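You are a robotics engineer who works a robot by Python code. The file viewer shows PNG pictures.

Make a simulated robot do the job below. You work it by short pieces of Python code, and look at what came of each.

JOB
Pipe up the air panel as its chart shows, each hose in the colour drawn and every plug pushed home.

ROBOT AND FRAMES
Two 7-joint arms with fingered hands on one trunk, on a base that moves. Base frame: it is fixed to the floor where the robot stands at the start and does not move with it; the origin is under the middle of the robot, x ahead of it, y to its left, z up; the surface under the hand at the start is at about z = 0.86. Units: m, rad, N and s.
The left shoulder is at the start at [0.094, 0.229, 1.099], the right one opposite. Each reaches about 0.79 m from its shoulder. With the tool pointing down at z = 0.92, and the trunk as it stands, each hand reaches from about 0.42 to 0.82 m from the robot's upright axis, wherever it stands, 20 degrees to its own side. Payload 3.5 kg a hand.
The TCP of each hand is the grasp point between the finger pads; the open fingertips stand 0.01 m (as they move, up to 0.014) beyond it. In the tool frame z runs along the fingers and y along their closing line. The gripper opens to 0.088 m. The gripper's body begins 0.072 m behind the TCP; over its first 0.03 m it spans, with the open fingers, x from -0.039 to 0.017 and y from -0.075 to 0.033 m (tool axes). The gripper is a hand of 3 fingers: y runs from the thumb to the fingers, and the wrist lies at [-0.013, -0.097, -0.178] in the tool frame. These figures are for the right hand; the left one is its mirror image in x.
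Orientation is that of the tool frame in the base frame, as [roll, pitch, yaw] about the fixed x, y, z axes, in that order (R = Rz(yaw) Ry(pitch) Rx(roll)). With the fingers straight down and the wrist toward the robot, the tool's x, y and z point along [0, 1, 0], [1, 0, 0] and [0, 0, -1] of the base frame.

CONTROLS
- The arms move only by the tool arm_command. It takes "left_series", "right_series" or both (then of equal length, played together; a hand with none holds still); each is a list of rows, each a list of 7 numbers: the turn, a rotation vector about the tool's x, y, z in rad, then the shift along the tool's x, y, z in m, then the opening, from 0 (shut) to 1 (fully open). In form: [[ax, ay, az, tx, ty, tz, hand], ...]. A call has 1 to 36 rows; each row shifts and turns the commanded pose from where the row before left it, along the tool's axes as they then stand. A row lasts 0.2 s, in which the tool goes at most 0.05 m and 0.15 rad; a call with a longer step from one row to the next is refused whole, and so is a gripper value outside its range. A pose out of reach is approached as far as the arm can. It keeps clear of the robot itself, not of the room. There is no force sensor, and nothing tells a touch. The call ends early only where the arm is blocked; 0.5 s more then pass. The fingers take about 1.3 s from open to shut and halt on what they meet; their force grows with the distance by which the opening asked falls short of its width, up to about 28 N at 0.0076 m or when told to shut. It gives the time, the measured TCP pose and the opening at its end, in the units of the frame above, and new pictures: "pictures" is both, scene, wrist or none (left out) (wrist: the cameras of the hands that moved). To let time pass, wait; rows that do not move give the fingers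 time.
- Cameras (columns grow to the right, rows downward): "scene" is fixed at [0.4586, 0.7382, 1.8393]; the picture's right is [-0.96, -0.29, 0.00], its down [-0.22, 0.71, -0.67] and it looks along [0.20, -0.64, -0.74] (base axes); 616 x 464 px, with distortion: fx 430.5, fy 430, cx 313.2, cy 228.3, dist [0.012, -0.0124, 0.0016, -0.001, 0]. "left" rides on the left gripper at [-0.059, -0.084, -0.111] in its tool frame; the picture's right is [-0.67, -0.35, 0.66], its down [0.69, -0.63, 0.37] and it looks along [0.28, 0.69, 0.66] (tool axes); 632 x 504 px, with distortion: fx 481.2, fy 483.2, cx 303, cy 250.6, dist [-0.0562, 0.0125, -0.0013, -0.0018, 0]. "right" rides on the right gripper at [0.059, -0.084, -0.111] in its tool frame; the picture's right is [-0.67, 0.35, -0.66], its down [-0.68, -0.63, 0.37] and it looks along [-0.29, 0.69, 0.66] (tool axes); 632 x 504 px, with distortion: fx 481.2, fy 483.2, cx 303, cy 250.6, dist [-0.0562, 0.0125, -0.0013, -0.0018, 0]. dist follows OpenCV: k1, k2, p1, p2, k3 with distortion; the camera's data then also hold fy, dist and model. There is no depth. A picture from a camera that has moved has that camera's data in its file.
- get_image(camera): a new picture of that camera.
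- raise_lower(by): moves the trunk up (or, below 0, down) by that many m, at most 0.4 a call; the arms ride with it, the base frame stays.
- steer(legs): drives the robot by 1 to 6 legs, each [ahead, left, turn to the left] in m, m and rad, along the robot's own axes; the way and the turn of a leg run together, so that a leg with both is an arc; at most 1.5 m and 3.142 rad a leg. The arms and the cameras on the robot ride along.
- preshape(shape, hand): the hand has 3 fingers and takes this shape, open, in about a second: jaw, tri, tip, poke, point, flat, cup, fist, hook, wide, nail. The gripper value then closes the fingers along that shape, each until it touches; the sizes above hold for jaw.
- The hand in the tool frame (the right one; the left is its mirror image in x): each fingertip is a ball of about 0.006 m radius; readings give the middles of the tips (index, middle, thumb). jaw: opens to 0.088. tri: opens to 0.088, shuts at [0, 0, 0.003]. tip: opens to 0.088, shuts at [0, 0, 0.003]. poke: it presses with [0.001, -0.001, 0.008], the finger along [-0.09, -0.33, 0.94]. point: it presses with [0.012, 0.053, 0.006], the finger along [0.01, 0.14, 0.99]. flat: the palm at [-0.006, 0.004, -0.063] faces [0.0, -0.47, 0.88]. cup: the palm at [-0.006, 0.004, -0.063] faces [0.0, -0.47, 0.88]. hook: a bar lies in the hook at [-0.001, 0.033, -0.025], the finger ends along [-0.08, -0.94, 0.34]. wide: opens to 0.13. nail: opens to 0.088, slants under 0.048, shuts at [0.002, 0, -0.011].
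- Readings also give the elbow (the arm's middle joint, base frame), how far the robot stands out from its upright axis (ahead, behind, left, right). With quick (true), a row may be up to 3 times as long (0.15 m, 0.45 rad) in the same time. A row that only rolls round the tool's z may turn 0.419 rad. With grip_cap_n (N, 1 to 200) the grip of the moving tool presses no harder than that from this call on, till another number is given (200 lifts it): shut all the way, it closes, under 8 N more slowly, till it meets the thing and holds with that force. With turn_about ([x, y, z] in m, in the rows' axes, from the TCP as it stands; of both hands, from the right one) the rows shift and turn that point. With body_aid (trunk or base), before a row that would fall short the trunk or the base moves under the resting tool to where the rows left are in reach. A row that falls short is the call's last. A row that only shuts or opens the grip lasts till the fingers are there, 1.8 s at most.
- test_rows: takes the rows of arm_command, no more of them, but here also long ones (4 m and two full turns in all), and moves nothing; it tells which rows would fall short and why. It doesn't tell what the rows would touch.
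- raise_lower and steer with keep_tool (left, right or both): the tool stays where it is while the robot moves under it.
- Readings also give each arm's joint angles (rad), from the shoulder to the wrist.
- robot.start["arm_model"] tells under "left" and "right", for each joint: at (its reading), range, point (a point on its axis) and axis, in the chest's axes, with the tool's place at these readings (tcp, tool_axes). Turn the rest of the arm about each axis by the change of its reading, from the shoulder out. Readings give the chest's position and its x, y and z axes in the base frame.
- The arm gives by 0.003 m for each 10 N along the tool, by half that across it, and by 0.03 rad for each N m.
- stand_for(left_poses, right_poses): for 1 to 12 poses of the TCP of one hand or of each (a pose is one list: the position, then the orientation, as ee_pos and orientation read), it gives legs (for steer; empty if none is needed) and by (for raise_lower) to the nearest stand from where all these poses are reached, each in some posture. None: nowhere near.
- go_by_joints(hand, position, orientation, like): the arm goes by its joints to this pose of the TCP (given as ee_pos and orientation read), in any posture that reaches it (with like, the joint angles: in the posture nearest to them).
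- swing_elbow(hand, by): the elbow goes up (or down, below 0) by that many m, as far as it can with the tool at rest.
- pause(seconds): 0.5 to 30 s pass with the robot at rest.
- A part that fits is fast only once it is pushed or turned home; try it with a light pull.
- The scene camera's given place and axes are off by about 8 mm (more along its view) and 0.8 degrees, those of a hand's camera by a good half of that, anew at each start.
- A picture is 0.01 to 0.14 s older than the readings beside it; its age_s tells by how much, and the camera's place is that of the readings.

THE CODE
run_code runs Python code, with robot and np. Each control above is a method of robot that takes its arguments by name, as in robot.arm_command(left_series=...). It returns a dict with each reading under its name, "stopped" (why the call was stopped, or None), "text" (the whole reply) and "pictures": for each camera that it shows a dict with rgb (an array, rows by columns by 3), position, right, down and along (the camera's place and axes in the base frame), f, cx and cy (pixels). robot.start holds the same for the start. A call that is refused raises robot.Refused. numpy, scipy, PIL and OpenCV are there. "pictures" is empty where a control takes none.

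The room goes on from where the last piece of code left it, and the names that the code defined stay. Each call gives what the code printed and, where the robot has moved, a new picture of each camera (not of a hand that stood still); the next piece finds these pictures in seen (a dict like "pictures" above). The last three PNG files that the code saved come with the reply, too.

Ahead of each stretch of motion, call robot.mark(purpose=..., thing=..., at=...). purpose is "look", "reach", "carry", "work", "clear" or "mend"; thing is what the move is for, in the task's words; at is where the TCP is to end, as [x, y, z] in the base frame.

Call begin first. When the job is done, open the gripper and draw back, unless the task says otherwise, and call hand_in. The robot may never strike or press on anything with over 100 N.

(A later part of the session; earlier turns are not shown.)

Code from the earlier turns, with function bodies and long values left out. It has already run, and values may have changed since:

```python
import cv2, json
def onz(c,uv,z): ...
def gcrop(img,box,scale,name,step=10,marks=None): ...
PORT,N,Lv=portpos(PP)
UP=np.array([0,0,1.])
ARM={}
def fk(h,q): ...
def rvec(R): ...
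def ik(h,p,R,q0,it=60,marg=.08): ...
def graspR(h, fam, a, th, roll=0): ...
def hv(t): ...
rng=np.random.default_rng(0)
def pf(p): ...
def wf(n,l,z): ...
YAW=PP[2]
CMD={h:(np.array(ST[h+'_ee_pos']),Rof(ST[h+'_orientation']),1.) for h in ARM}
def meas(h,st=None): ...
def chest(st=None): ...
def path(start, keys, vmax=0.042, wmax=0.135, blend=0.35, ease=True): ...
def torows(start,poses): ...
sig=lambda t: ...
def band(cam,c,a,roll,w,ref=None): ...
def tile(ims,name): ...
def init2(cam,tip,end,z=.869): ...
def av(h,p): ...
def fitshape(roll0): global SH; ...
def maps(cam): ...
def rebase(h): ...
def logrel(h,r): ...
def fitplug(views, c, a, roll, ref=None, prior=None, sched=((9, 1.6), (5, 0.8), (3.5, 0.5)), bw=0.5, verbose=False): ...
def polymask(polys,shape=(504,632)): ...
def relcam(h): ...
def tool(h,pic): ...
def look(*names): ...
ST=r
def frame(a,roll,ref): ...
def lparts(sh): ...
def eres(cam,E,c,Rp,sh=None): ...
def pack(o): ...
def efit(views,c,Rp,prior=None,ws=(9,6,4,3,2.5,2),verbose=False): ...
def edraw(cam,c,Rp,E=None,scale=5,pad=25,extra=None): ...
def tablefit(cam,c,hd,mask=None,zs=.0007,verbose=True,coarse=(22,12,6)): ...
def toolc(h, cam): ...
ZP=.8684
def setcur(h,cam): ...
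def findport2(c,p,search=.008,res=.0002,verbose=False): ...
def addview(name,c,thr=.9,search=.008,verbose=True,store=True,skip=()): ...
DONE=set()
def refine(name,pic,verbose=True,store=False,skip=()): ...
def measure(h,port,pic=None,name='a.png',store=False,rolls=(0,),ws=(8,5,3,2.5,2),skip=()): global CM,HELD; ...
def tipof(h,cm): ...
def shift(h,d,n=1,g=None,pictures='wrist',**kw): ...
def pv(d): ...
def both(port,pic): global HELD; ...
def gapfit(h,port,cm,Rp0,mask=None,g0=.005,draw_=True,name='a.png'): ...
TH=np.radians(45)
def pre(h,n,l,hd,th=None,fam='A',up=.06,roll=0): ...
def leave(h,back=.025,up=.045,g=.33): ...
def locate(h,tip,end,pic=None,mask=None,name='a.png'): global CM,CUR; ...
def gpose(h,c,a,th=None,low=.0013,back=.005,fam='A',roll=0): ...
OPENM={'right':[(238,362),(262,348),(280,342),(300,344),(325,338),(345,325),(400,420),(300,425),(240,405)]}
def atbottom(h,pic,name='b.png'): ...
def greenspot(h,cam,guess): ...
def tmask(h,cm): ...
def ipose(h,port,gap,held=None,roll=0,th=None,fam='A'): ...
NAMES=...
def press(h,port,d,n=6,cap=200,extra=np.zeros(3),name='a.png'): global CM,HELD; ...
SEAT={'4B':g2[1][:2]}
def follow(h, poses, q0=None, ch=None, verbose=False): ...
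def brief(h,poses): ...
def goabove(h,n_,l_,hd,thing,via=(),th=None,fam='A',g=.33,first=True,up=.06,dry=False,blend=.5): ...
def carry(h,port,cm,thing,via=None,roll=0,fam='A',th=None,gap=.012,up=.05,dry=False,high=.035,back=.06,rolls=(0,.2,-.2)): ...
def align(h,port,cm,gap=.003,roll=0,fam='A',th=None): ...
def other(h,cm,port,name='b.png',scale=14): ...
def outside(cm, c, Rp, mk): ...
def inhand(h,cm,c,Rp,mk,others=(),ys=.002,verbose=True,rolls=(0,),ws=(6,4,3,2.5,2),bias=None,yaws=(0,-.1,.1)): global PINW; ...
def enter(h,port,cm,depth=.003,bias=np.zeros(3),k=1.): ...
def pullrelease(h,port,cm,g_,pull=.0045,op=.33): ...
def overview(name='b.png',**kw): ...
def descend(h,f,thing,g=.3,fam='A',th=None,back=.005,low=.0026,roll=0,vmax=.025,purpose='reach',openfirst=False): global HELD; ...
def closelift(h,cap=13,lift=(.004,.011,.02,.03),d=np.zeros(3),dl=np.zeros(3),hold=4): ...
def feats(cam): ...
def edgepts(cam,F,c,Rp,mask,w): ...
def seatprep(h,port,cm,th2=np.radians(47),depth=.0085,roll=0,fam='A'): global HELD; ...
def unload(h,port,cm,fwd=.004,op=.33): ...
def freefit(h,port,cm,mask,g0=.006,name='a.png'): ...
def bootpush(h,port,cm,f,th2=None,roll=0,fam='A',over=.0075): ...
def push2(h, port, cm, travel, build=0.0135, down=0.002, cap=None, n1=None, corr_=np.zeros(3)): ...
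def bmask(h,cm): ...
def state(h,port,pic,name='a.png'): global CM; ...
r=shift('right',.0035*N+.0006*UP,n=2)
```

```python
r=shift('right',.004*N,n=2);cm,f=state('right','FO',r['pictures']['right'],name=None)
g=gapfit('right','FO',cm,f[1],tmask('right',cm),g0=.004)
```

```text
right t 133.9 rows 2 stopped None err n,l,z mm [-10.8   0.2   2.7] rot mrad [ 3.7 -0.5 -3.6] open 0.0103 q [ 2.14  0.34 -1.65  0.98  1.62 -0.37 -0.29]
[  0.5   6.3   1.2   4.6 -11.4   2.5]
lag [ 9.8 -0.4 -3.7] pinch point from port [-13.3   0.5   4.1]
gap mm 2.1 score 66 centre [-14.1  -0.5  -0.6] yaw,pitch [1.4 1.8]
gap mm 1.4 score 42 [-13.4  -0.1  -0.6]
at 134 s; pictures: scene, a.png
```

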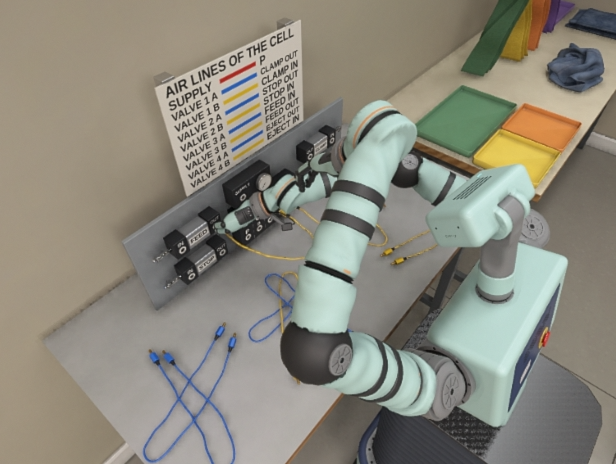

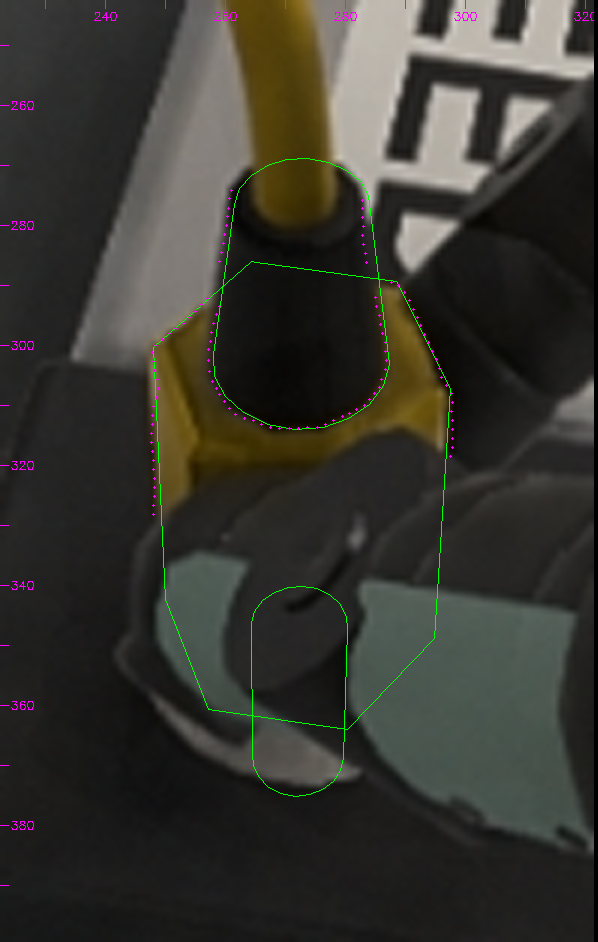

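```python
r=shift('right',.0015*N-.0005*UP,n=1);cm,f2=state('right','FO',r['pictures']['right'],name=None)
if (f2[0]-f[0])@N<.0006:
    g=(0,f2);p,R=toolc('right',cm)
    def pullrelease(h,port,cm,g_,pull=.0045,op=.33):
        p,R=toolc(h,cm);lag=CMD[h][0]-p;d=-(lag@N+pull)*N-.3*(lag-(lag@N)*N)
        robot.mark(purpose='work',thing=f'light pull on the plug in {NAMES[port]}',at=list(CMD[h][0]+d))
        r=shift(h,d,n=3)
        cm=refine(h,r['pictures'][h],verbose=False);p,R=toolc(h,cm);print('pull lag',pv(CMD[h][0]-p))
        mk=tmask(h,cm);g1=gapfit(h,port,cm,g_[1][1],mk,g0=.004,name=None)
        if g1[0]>.003: tile([g1[2]],'a.png');print('NOT HOME');return cm,g1
        ff=efit([(cm,mk,1)],g1[1][0],g1[1][1],prior=lambda c,a:[a@Lv/.02,a[2]/.02],ws=(3,2.5,2));print('free fit off the axis',pv(ff[0]-PORT[port]),'true c in tool',R.T@(g1[1][0]-p)*1e3)
        robot.mark(purpose='clear',thing=f'plug in {NAMES[port]}',at=list(CMD[h][0]))
        r=shift(h,np.zeros(3),g=op)
        DONE.add(port);cm=refine(h,r['pictures'][h],verbose=False);g2=gapfit(h,port,cm,g1[1][1],polymask([OPENM[h]]),g0=.004,name=None);tile([g1[2],g2[2]],'a.png');SEAT[port]=g2[1][:2]
        setcur(h,cm);return cm,g2
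    cm,g=pullrelease('right','FO',cm,g)
```

```text
right t 134.3 rows 1 stopped None err n,l,z mm [-10.7  -0.6   3.1] rot mrad [ 3.7 -0.5 -3.6] open 0.0106 q [ 2.13  0.34 -1.64  0.96  1.64 -0.38 -0.32]
[  1.    4.7   1.3   4.6 -11.4   2.5]
lag [10.3 -0.6 -4.4] pinch point from port [-12.3   0.7   4.3]
gap mm 2.3 score 70 centre [-14.3  -0.7  -0.6] yaw,pitch [2.  1.8]
right t 135.1 rows 3 stopped None err n,l,z mm [ 0.3 -0.8  0.1] rot mrad [ 3.5 -4.3  1.4] open 0.0094 q [ 2.16  0.36 -1.69  1.04  1.51 -0.35 -0.15]
[  0.6   6.1   1.7   3.9 -12.2   1.9]
pull lag [-1.3  0.1 -1.2]
gap mm -4.0 score 9 [-8.  0.  0.]
free fit off the axis [-5.  2.  0.] true c in tool [-3.0012 -1.4538 10.6405]
right t 136.5 rows 1 stopped None err n,l,z mm [-0.5  0.7 -2. ] rot mrad [ 6.5 -1.6 -3.3] open 0.0323 q [ 2.17  0.37 -1.69  1.05  1.5  -0.35 -0.13]
[  0.3  19.8   2.9  -0.3 -22.3   3. ]
gap mm 0.6 score 47 [-12.6  -0.1  -0.7]
at 136 s; pictures: scene, right, left, a.png
```

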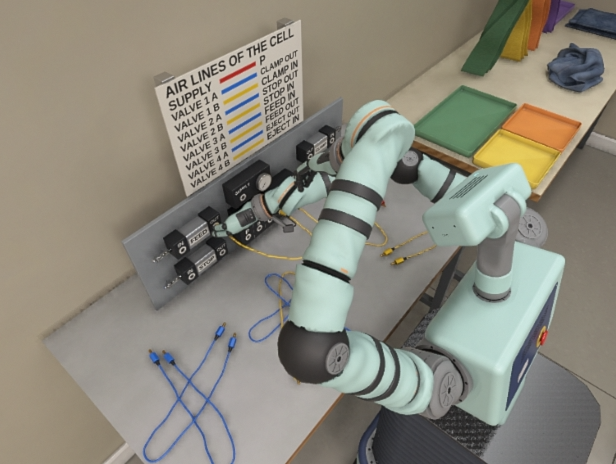

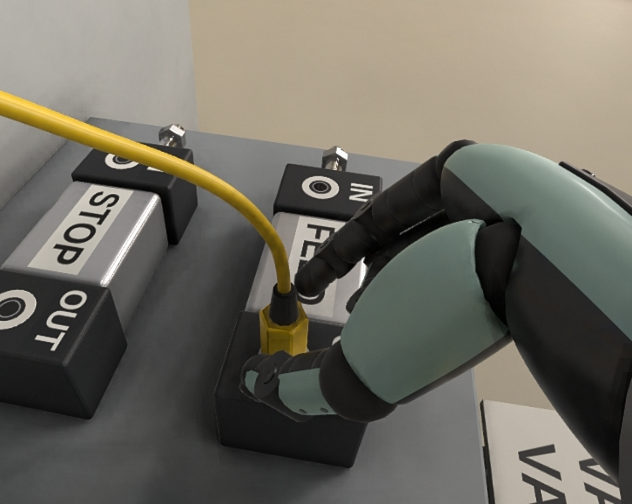

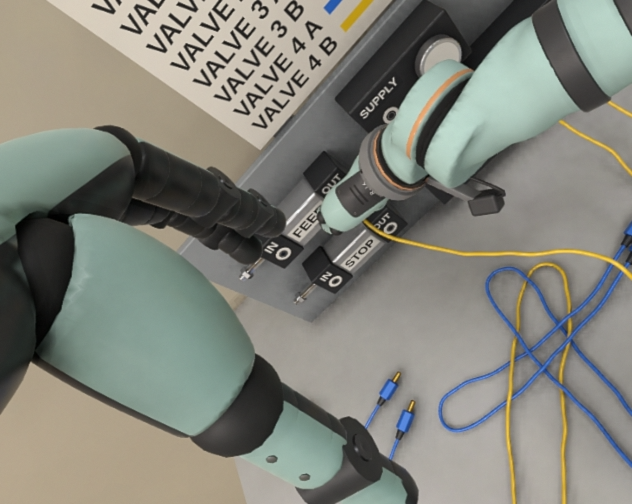

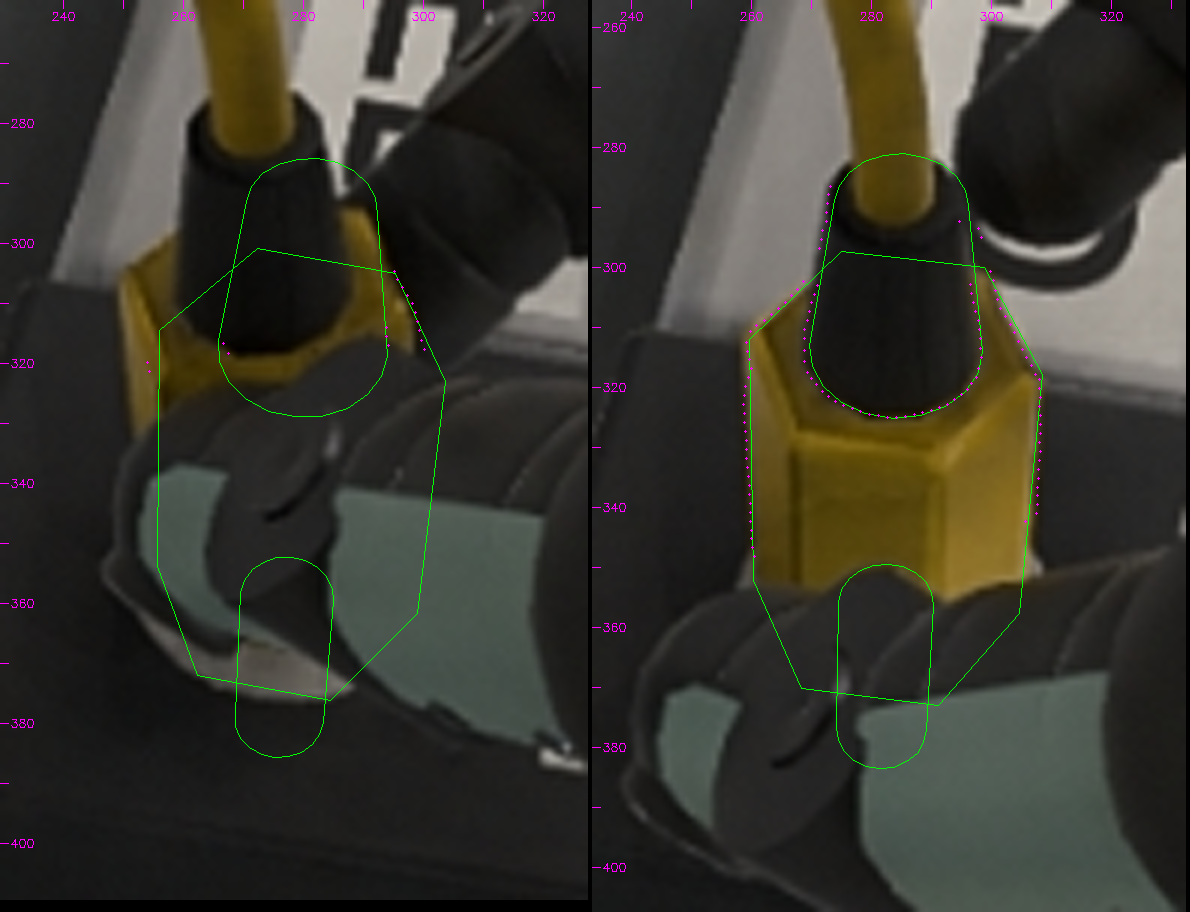

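```python
V=look('left','right','scene')
from PIL import Image
Image.fromarray(cv2.resize(V['scene']['rgb'],None,fx=2,fy=2,interpolation=cv2.INTER_CUBIC)).save('a.png')
Image.fromarray(np.hstack([V['left']['rgb'],V['right']['rgb']])).save('b.png')
ims=overview()
Image.fromarray(np.vstack(ims[:2])).save('c.png')
print(ST['text'])
```

```text
time: 136.5
left_ee_pos: [0.5981, 0.2057, 1.3193]
left_orientation: [3.14, 0.001, 1.183]
left_opening: 0.0878
left_shape: jaw
left_fingertips: [[-0.0052, 0.0487, 0.002], [0.0085, 0.0504, 0.0031], [0.0001, -0.0505, 0.0006]]
left_joint angles: [2.864, 1.244, -1.435, 1.639, 2.871, -2.365, 1.939]
left_elbow: [0.5272, 0.4846, 1.3345]
right_ee_pos: [0.8939, 0.1136, 1.0469]
right_orientation: [2.828, 0.851, 2.512]
right_opening: 0.0323
right_shape: tip
right_fingertips: [[0.0003, 0.0198, 0.0029], [-0.0069, -0.0029, -0.0414], [-0.0003, -0.0223, 0.003]]
right_joint angles: [2.166, 0.367, -1.689, 1.051, 1.497, -0.353, -0.134]
right_elbow: [0.4824, -0.1005, 1.1814]
right joints allow a turn about the tool's z of: [0.0, 0.0]
trunk travel left (down, up): [-0.155, 0.3]
robot x, y, heading: [0.1913, 0.2034, -0.388]
stands out: [0.695, 0.242, 0.456, 0.3]
chest position: [0.2355, 0.1864, 1.072]
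chest axes: [[0.8987, -0.3675, -0.2393], [0.3782, 0.9257, -0.0011], [0.2219, -0.0896, 0.971]]
at 136 s; pictures: a.png, b.png, c.png
```

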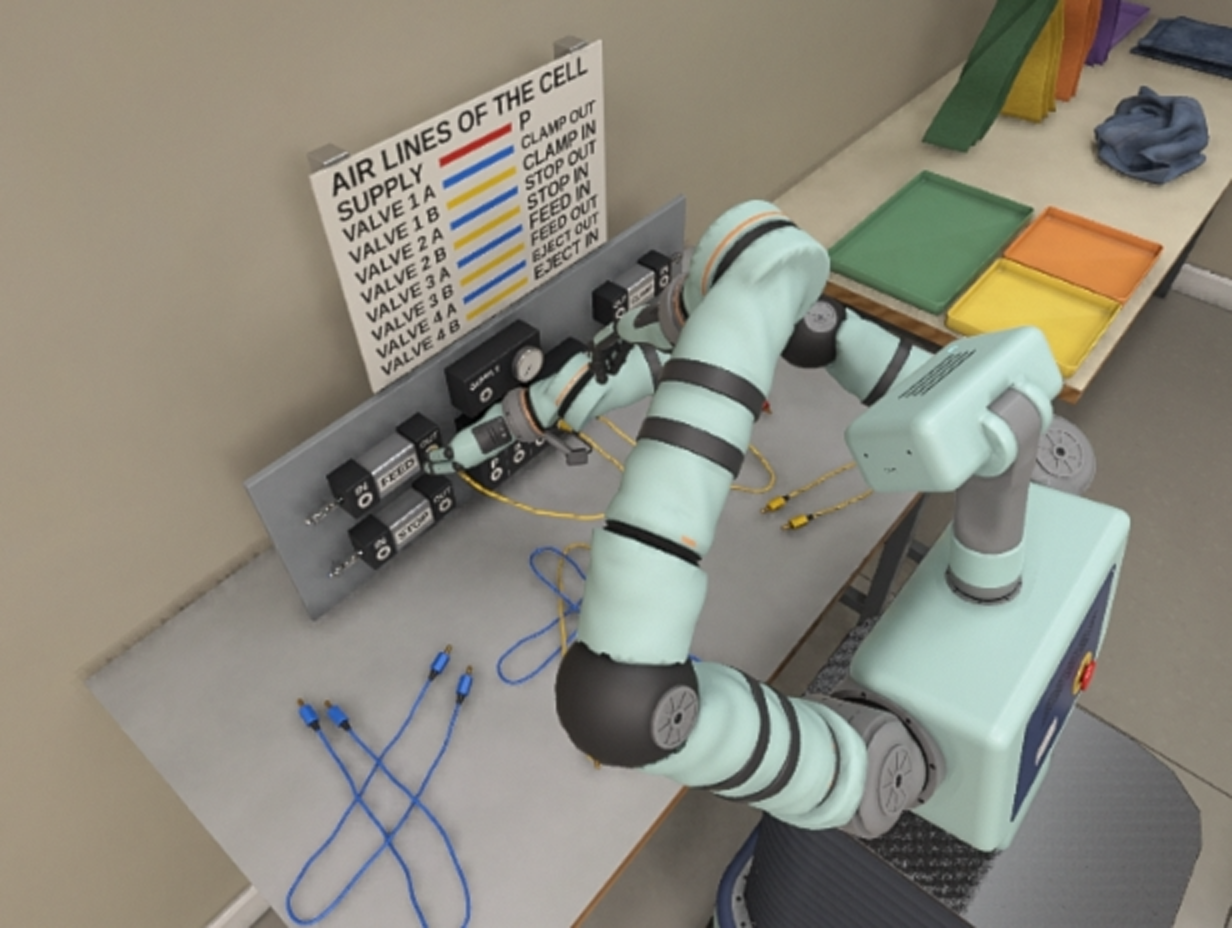

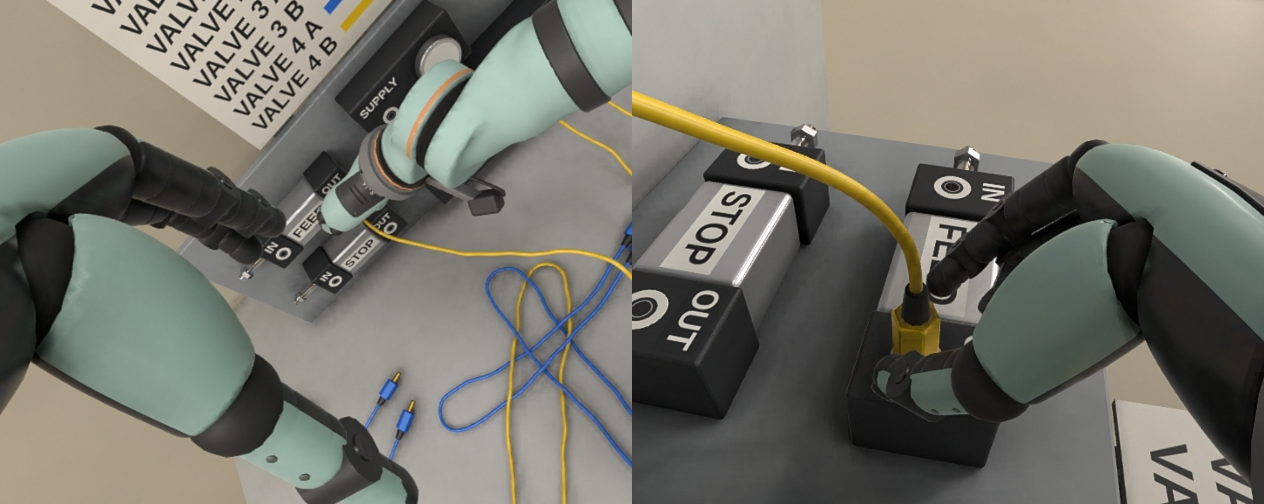

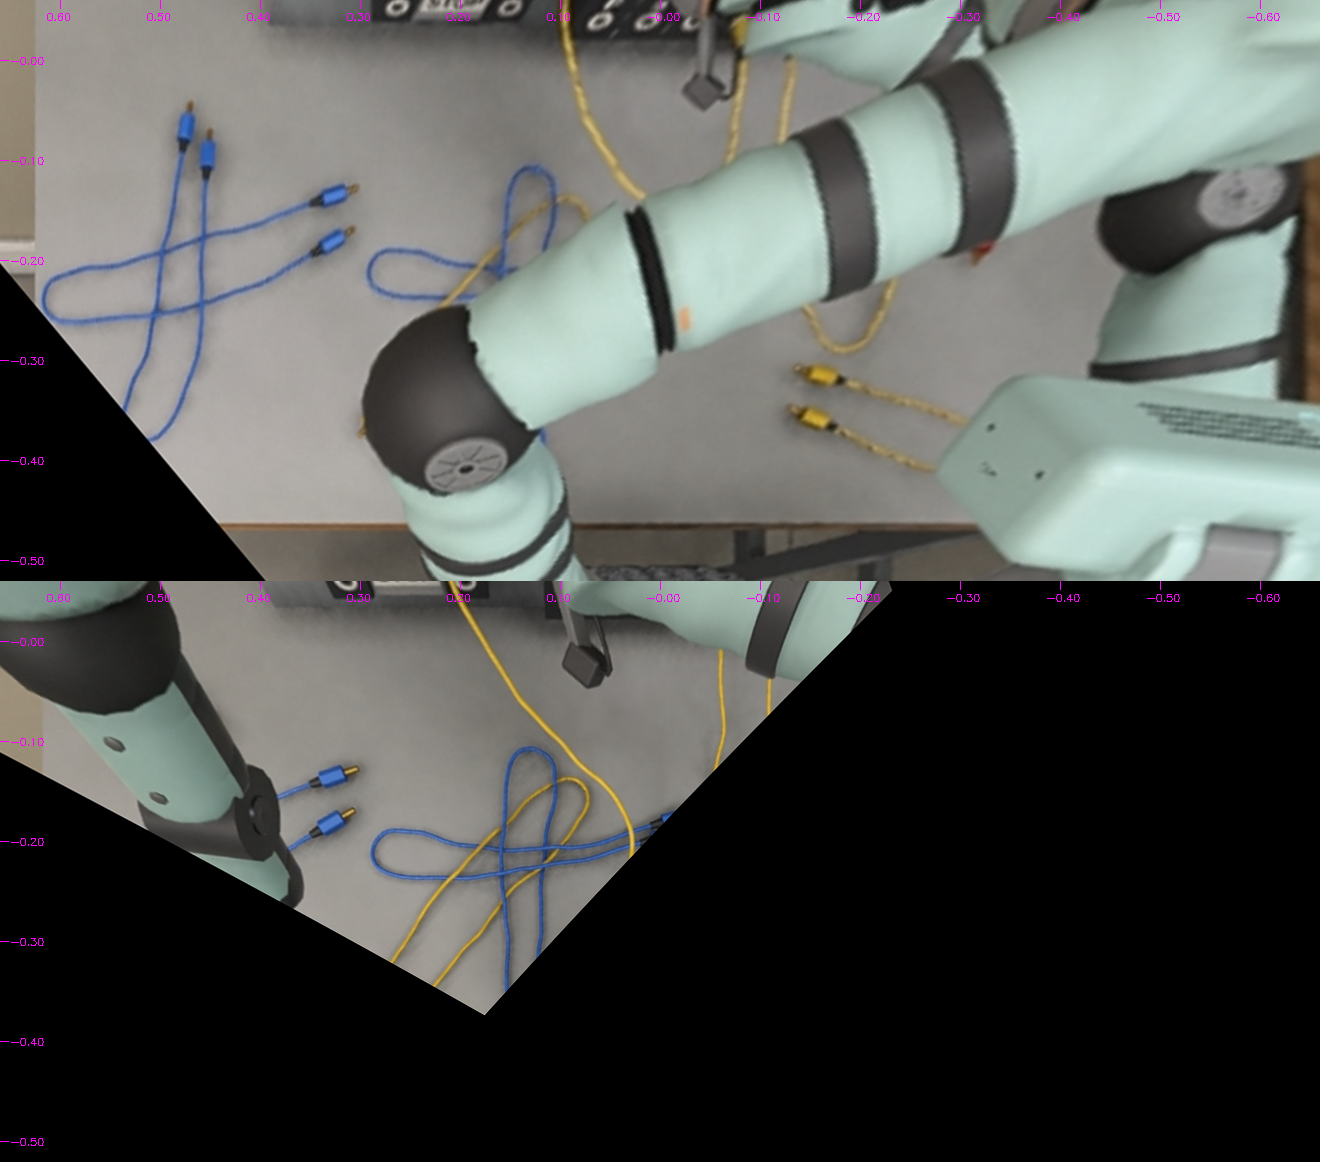

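```python
im=V['left']['rgb'][215:504,420:632]
Image.fromarray(cv2.resize(im,None,fx=4.5,fy=4.5,interpolation=cv2.INTER_CUBIC)).save('a.png')
print(ARM['right']['rng'].T,ARM['left']['rng'].T)
Rc_,pc_=chest()
for h in ('left','right'):
    p,R,pts,axs=fk(h,ST[h+'_joint angles']);print(h,[pf(Rc_@x+pc_) for x in pts])
```

```text
[[-1.1519 -0.4014 -2.5656  0.0349 -2.8623 -2.8623 -3.002 ]
 [ 2.9671  2.5656  2.5656  2.5133  2.8623  2.8623  3.002 ]] [[-1.1519 -0.4014 -2.5656  0.0349 -2.8623 -2.8623 -3.002 ]
 [ 2.9671  2.5656  2.5656  2.5133  2.8623  2.8623  3.002 ]]
left [array([-0.6212,  0.1725,  1.0636]), array([-0.6074,  0.2284,  1.0986]), array([-0.577 ,  0.2836,  1.1634]), array([-0.4993,  0.3893,  1.3308]), array([-0.4698,  0.3292,  1.3996]), array([-0.4289,  0.1674,  1.4994]), array([-0.3957,  0.1677,  1.4555])]
right [array([-0.619 , -0.1736,  1.0641]), array([-0.5956, -0.2316,  1.0891]), array([-0.5114, -0.2218,  1.1201]), array([-0.3139, -0.1724,  1.1818]), array([-0.2461, -0.1044,  1.1818]), array([-0.1511,  0.0626,  1.1525]), array([-0.1175,  0.1009,  1.1318])]
at 136 s; pictures: a.png
```

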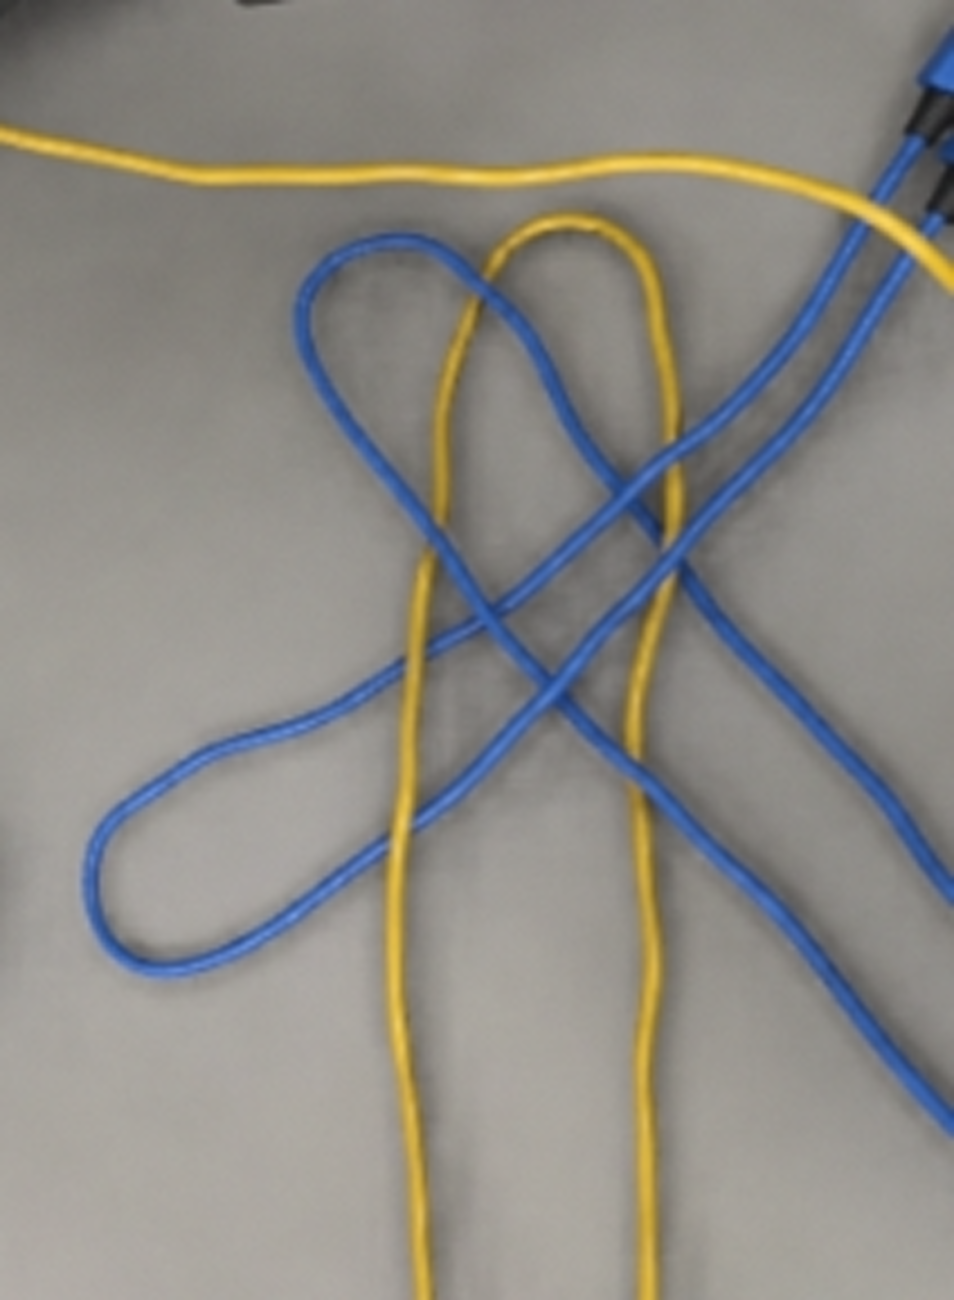

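```python
cl=refine('left',V['left'])
for u in [(420+915/4.5,215+135/4.5),(420+938/4.5,215+215/4.5),(420+850/4.5,215+260/4.5),(420+880/4.5,215+300/4.5)]: print(pf(onz(cl,u,ZP)))
for u in [(397,372),(382,405),(412,400),(397,440)]: print(pf(onz(cl,u,ZP)))
print(CMD['left'],meas('left'))
def run2(pr,pl,pictures='both',**kw):
    global ST
    n=max(len(pr),len(pl));pr=list(pr)+[pr[-1]]*(n-len(pr));pl=list(pl)+[pl[-1]]*(n-len(pl))
    for i in range(0,n,36):
        a,b=pr[i:i+36],pl[i:i+36];k=dict(kw)
        if i+36>=n and pictures: k['pictures']=pictures
        r=robot.arm_command(right_series=torows(CMD['right'],a),left_series=torows(CMD['left'],b),**k);ST=r;CMD['right']=a[-1];CMD['left']=b[-1]
        if r['stopped']: break
    for h in ('right','left'):
        p,R=meas(h);logrel(h,r);print(h,'t',r['time'],'stopped',r['stopped'],'err',pv(p-CMD[h][0]),'rot',np.round(rvec(CMD[h][1].T@R)*1e3,1),'q',np.round(r[h+'_joint angles'],2),'elbow',pf(r[h+'_elbow']))
    if r['stopped']: print(r['text'])
    return r
h='left'
for (n_,l_,hd) in [(-.137,.331,-70),(-.184,.332,-58)]:
  for th in (45,35):
    pp,Rp_=pre(h,n_,l_,hd,np.radians(th),up=0)
    ps=path(CMD[h],[(pp+.1*UP,Rp_,.33),(pp,Rp_,.33)],vmax=.08,wmax=.25);print(hd,th,len(ps),brief(h,ps))
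    o=follow(h,path(CMD[h],[(pp+.1*UP,Rp_,.33),(pp,Rp_,.33)]));print([int(k[1]) for k in o],np.round(o[-1][0],2))
```

```text
left ['S', 'FI', 'SO', 'SI'] pose corr [ 1.  -0.  -0.7 -0.4  1.9  1.5] res px 0.11
[-0.184   0.0096  0.8684]
[-0.202   0.0202  0.8684]
[-0.1971  0.0406  0.8684]
[-0.2087  0.0429  0.8684]
[-0.1248  0.3047  0.8684]
[-0.1469  0.3461  0.8684]
[-0.167   0.3068  0.8684]
[-0.195   0.3509  0.8684]
(array([0.5978, 0.2032, 1.3207]), array([[ 0.3763,  0.9265,  0.0015],
       [ 0.9265, -0.3763, -0.0006],
       [ 0.    ,  0.0016, -1.    ]]), 1.0) (array([0.5981, 0.2057, 1.3193]), array([[ 0.3781,  0.9257,  0.0011],
       [ 0.9257, -0.3781, -0.0015],
       [-0.001 ,  0.0016, -1.    ]]))
-70 45 14 left hand would fall short: row 10, 11, 12, 13, 14 (row 10: joint 5 at its end (1 is at the shoulder); short by 0.035 m and 0.227 rad; another posture of the arm reaches the last pose; with body_aid the robot looks for a place from which the rows are in reach)
[1, 1, 1, 1, 1, 1, 1, 1, 1, 1, 1, 1, 1, 1, 1, 1, 0, 0, 0, 0, 0, 0, 0, 0, 0] [ 1.02  0.88 -0.16  0.87  2.83 -2.71 -1.69]
-70 35 14 left hand would fall short: row 9, 10, 11, 12, 13, 14 (row 9: joint 5 at its end (1 is at the shoulder); short by 0.013 m and 0.087 rad; another posture of the arm reaches the last pose; with body_aid the robot looks for a place from which the rows are in reach)
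[1, 1, 1, 1, 1, 1, 1, 1, 1, 1, 1, 1, 1, 1, 1, 0, 0, 0, 0, 0, 0, 0, 0, 0, 0] [ 1.08  0.94 -0.34  0.91  2.83 -2.67 -1.63]
-58 45 13 left hand would fall short: row 7, 8, 9, 10, 11, 12, 13 (row 7: joint 5 at its end (1 is at the shoulder); short by 0.006 m and 0.035 rad; another posture of the arm reaches the last pose; with body_aid the robot looks for a place from which the rows are in reach)
[1, 1, 1, 1, 1, 1, 1, 1, 1, 1, 1, 1, 0, 0, 0, 0, 0, 0, 0, 0, 0, 0, 0] [ 2.94  2.49 -2.54  1.98  2.75 -1.8  -1.92]
-58 35 13 left hand would fall short: row 9, 10, 11, 12, 13 (row 9: joint 5 at its end (1 is at the shoulder); short by 0.009 m and 0.07 rad; another posture of the arm reaches the last pose; with body_aid the robot looks for a place from which the rows are in reach)
[1, 1, 1, 1, 1, 1, 1, 1, 1, 1, 1, 1, 1, 1, 1, 0, 0, 0, 0, 0, 0, 0, 0] [ 0.82  1.04 -0.17  1.33  2.83 -2.43 -1.46]
at 136 s; pictures: scene
```

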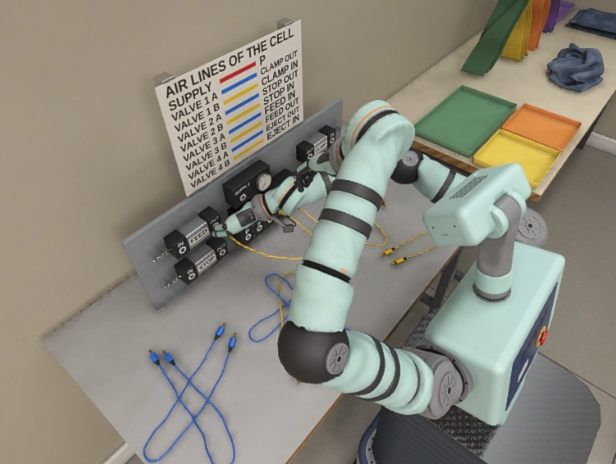

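```python
def allsols(h,p,R,ns=60,marg=.08):
    Rc_,pc_=chest();out=[];r=ARM[h]['rng']
    for i in range(ns):
        q0=np.r_[rng.uniform([.3,.2,-2,.5],[2.6,1.8,.5,2]),rng.uniform(-2.7,2.7,3)]
        q,ok=ik(h,Rc_.T@(p-pc_),Rc_.T@R,q0,it=40,marg=marg)
        if ok:
            pts=fk(h,q)[2];el=pf(Rc_@pts[3]+pc_)
            if el[2]>1.0 and abs(el[1])>.15: out.append((q,el))
    return out
def summ(h,p,R,tag,ns=60):
    S_=allsols(h,p,R,ns);print(tag,len(S_))
    for sg in (-1,1):
        L=sorted([s for s in S_ if s[0][5]*sg>0],key=lambda s:s[1][2])
        for s in ([L[0],L[len(L)//2],L[-1]] if len(L)>2 else L): print('   ',np.round(s[0],2),np.round(s[1],2))
    return S_
h='left'
for tag,(n_,l_,hd) in dict(B3a=(-.137,.331,-70),B3b=(-.184,.332,-58),B4a=(-.071,.476,-10),Y4a=(-.351,.284,144),B2b=(-.406,.156,172)).items():
    summ(h,*pre(h,n_,l_,hd,up=0),tag)
for k in ('SO','SI','FI','2B','3A'):
    R=graspR(h,'A',N,TH);summ(h,PORT[k]-.017*N,R,k,30)
```

```text
B3a 36
    [ 1.45  1.08 -1.35  0.7  -2.78 -2.44 -2.16] [-0.37  0.43  1.05]
    [ 1.45  1.08 -1.35  0.7  -2.78 -2.44 -2.16] [-0.37  0.43  1.05]
    [ 1.74  1.04 -2.2   0.71 -2.32 -2.29 -2.5 ] [-0.35  0.41  1.1 ]
    [ 1.24  0.99 -0.69  0.7  -2.26  2.78 -1.02] [-0.37  0.42  1.01]
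    [ 1.39  1.08 -1.19  0.71 -1.65  2.48 -0.88] [-0.37  0.43  1.04]
    [ 1.81  0.98 -2.48  0.7  -0.66  2.31 -1.14] [-0.34  0.39  1.11]
B3b 33
    [ 1.98  0.45  2.44  1.27 -0.6  -2.78 -2.77] [-0.3   0.27  1.13]
    [ 1.74  1.41 -1.99  1.28 -2.78 -1.74 -2.59] [-0.43  0.48  1.13]
    [ 1.8   1.4  -2.1   1.28 -2.74 -1.73 -2.63] [-0.42  0.47  1.14]
    [ 0.9   1.26 -0.55  1.27 -1.54  2.09 -0.24] [-0.46  0.49  1.01]
    [ 1.45  1.44 -1.54  1.29 -0.92  1.79 -0.39] [-0.44  0.49  1.1 ]
    [ 1.99  1.31 -2.45  1.27 -0.46  1.73 -0.69] [-0.4   0.45  1.16]
B4a 36
    [ 0.93  1.2  -0.38  0.84  2.62 -1.62 -1.91] [-0.44  0.48  1.  ]
    [ 0.99  1.27 -0.61  0.84  2.78 -1.54 -2.  ] [-0.44  0.49  1.02]
    [ 1.8   1.28 -2.47  0.85 -2.21 -1.44 -2.59] [-0.4   0.46  1.12]
    [ 1.53  0.57  1.82  0.86  1.55  2.66 -0.95] [-0.32  0.35  1.02]
    [ 1.2   1.37 -1.16  0.85 -0.81  1.41  0.14] [-0.44  0.49  1.06]
    [ 1.8   1.28 -2.48  0.85  0.11  1.44 -0.27] [-0.4   0.46  1.12]
Y4a 21
    [ 1.91  1.01 -1.86  2.21  2.78 -2.73 -2.89] [-0.34  0.38  1.15]
    [ 2.22  0.87 -2.23  2.2   2.45 -2.11  2.91] [-0.34  0.33  1.21]
    [ 2.42  0.68 -2.49  2.19  2.37 -1.72  2.65] [-0.35  0.26  1.26]
    [ 1.89  1.02 -1.84  2.21 -2.76  2.78 -2.15] [-0.34  0.38  1.14]
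    [ 2.03  0.97 -2.01  2.2  -2.44  2.46 -1.88] [-0.34  0.36  1.17]
    [ 2.12  0.93 -2.11  2.2  -2.3   2.3  -1.78] [-0.34  0.35  1.19]
B2b 12
    [ 1.74  0.74 -1.57  2.01 -2.24  2.77 -1.5 ] [-0.31  0.32  1.09]
    [ 1.83  0.73 -1.67  2.01 -2.04  2.57 -1.38] [-0.31  0.31  1.11]
    [ 2.5   0.35 -2.44  1.99 -1.06  1.62 -1.4 ] [-0.36  0.16  1.26]
SO 17
    [ 1.53  1.17 -1.22  1.51  2.   -0.66 -1.12] [-0.37  0.44  1.09]
    [ 1.66  1.19 -1.41  1.52  2.11 -0.55 -1.2 ] [-0.37  0.43  1.11]
    [ 2.19  1.07 -2.28  1.51 -2.76 -0.3  -2.4 ] [-0.37  0.38  1.21]
    [ 1.2   0.96 -0.62  1.5  -1.97  1.06  1.61] [-0.37  0.42  1.  ]
    [ 1.76  1.19 -1.57  1.52 -1.16  0.48  1.6 ] [-0.37  0.43  1.13]
    [ 2.3   0.98 -2.49  1.5   0.71  0.38  0.19] [-0.36  0.36  1.23]
SI 18
    [ 1.67 -0.01  1.53  1.39  0.65 -2.43 -1.61] [-0.31  0.16  1.02]
    [ 1.76  1.34 -1.67  1.39  2.78 -0.62 -1.84] [-0.4   0.46  1.14]
    [ 2.22  1.17 -2.47  1.38 -2.5  -0.61 -2.54] [-0.39  0.41  1.21]
    [ 1.09  1.08 -0.47  1.37 -1.77  1.17  1.26] [-0.4   0.45  1.  ]
    [ 1.57  1.33 -1.37  1.39 -0.97  0.7   1.14] [-0.41  0.47  1.11]
    [ 2.23  1.17 -2.49  1.38  0.35  0.62  0.27] [-0.39  0.41  1.21]
FI 23
    [ 1.3   1.1  -0.42  1.31  2.08 -1.41 -1.07] [-0.38  0.44  1.05]
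    [ 1.78  1.36 -1.37  1.33  2.57 -0.93 -1.44] [-0.41  0.46  1.15]
    [ 2.42  1.21 -2.47  1.32 -2.78 -0.76 -2.11] [-0.41  0.41  1.25]
    [ 1.56  0.18  1.    1.33  2.15  2.71 -0.07] [-0.3   0.22  1.01]
    [ 1.69  1.35 -1.21  1.33 -1.19  0.98  1.25] [-0.41  0.46  1.14]
    [ 2.43  1.21 -2.47  1.32 -0.02  0.76  0.63] [-0.41  0.41  1.25]
2B 14
    [ 1.42  0.61 -0.88  1.41  1.34 -0.97 -0.57] [-0.32  0.31  1.  ]
    [ 2.21  0.64 -2.2   1.41 -2.76 -0.01 -2.27] [-0.32  0.26  1.2 ]
    [ 2.22  0.64 -2.22  1.41 -2.1  -0.02 -2.92] [-0.32  0.26  1.2 ]
    [ 1.46  0.64 -0.94  1.41 -2.27  0.93  2.1 ] [-0.31  0.32  1.01]
    [ 2.21  0.64 -2.21  1.41  1.19  0.01  0.05] [-0.32  0.26  1.2 ]
    [ 2.21  0.64 -2.21  1.41  1.03  0.01  0.21] [-0.32  0.26  1.2 ]
3A 14
    [ 1.51  0.48 -0.79  1.32  1.33 -1.12 -0.51] [-0.3   0.27  1.02]
    [ 2.32  0.54 -2.23  1.32  2.78 -0.09 -1.34] [-0.33  0.22  1.23]
    [ 2.43  0.42 -2.47  1.32 -1.88 -0.19 -2.72] [-0.34  0.19  1.25]
    [ 1.52  0.49 -0.82  1.32 -2.4   1.1   2.04] [-0.3   0.27  1.02]
    [ 2.04  0.66 -1.72  1.33 -1.71  0.44  2.49] [-0.31  0.27  1.16]
    [ 2.44  0.41 -2.49  1.32  1.2   0.21  0.3 ] [-0.35  0.18  1.25]
at 136 s; pictures: none, as the robot has not moved
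```

```python
COLOR='blue';h='right'
Rm=graspR(h,'A',hv(np.radians(-30)+YAW),TH)
r=goabove(h,-.181,-.016,-80,'blue hose plug',via=[(wf(-.15,.11,1.09),Rm,.33)],up=.075,dry=False)
V=look('left','scene')
Image.fromarray(cv2.resize(V['left']['rgb'],None,fx=2,fy=2,interpolation=cv2.INTER_CUBIC)).save('b.png')
```

```text
14 every row is in reach
right t 139.7 rows 14 stopped None err n,l,z mm [-1.6 -2.3 -2.2] rot mrad [-1.7  4.4  0.9] open 0.0322 q [ 2.57  0.24 -2.14  1.68  2.02 -1.58  1.83]
elbow [-0.3805 -0.1161  1.2667]
at 140 s; pictures: scene, right, b.png
```

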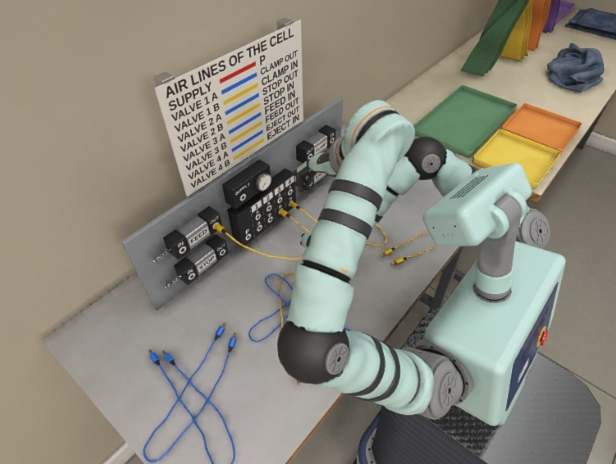

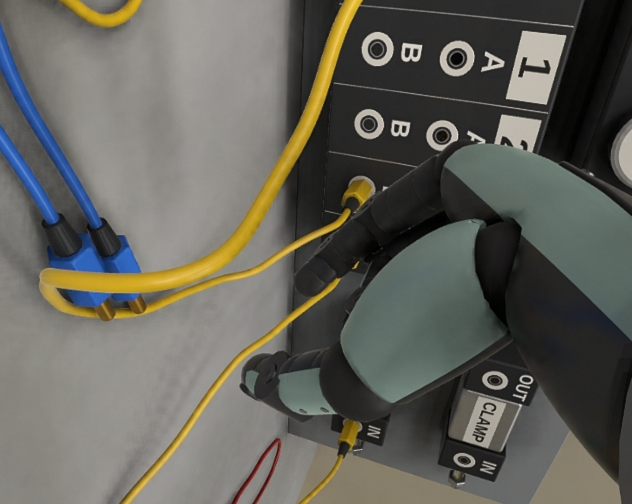

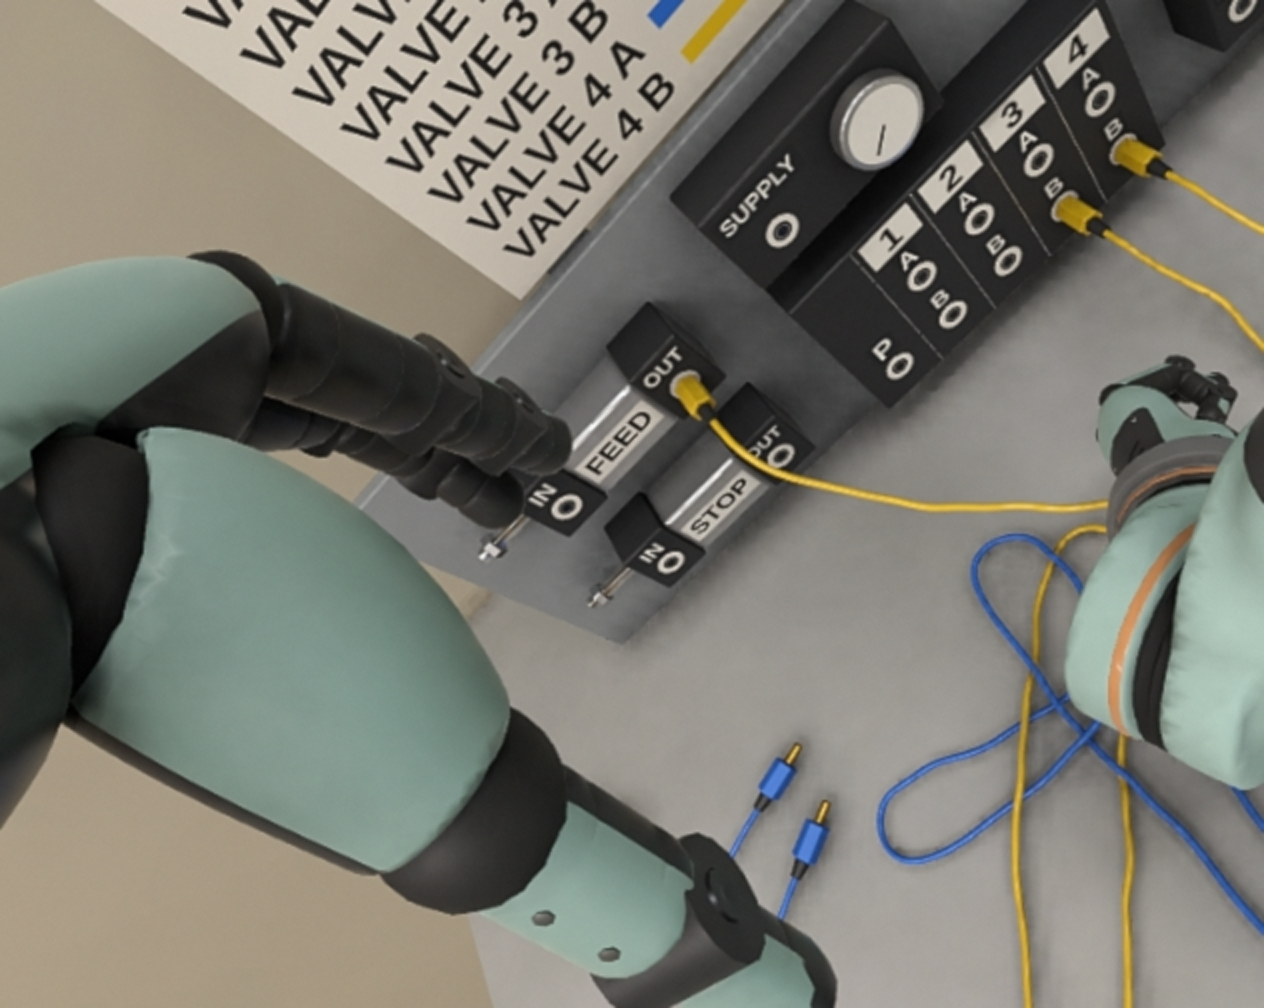

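```python
pic=r['pictures']['right'];cm=refine('right',pic,store=True)
Image.fromarray(gcrop(pic['rgb'],(0,150,220,370),5,20)).save('a.png')
cl=refine('left',V['left']);g=gapfit('left','FO',cl,frame(N,0,UP),None,g0=.005,name=None) if False else None
COLOR='yellow'
ims=[]
for k in ('FO','3B','4B'):
    g=gapfit('left',k,cl,frame(N,0,UP),None,g0=.005,name=None);ims.append(g[2])
tile(ims,'b.png');COLOR='blue'
```

```text
right ['1A', '1B', '2A', '2B', 'CO', 'CI'] pose corr [-0.2 -0.2 -1.5 -1.  -0.2  1.6] res px 0.07
Traceback (most recent call last):
  File "code109", line 2, in <module>
    Image.fromarray(gcrop(pic['rgb'],(0,150,220,370),5,20)).save('a.png')
                    ~~~~~^^^^^^^^^^^^^^^^^^^^^^^^^^^^^^^^^
  File "code2", line 43, in gcrop
    if name: Image.fromarray(im).save(name)
             ~~~~~~~~~~~~~~~~~~~~~~~~^^^^^^
ValueError: unknown file extension:
at 140 s; pictures: none, as the robot has not moved
```

```python
gcrop(pic['rgb'],(0,150,220,370),5,'a.png')
cl=refine('left',V['left'])
COLOR='yellow'
ims=[]
for k in ('FO','3B','4B'):
    g=gapfit('left',k,cl,frame(N,0,UP),None,g0=.005,name=None);ims.append(g[2])
tile(ims,'b.png');COLOR='blue'
```

```text
left ['P', 'S', '1A', '1B', '2A', '2B', '3A', '4A', 'FI', 'SO', 'SI', 'EO'] pose corr [ 1.   0.2 -1.1 -0.   1.8  0.9] res px 0.14
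gap mm 3.3 score 23 [-15.3   0.    0. ]
gap mm 2.0 score 25 [-14.   0.  -0.]
gap mm 1.4 score 28 [-13.4   0.    0. ]
at 140 s; pictures: a.png, b.png
```

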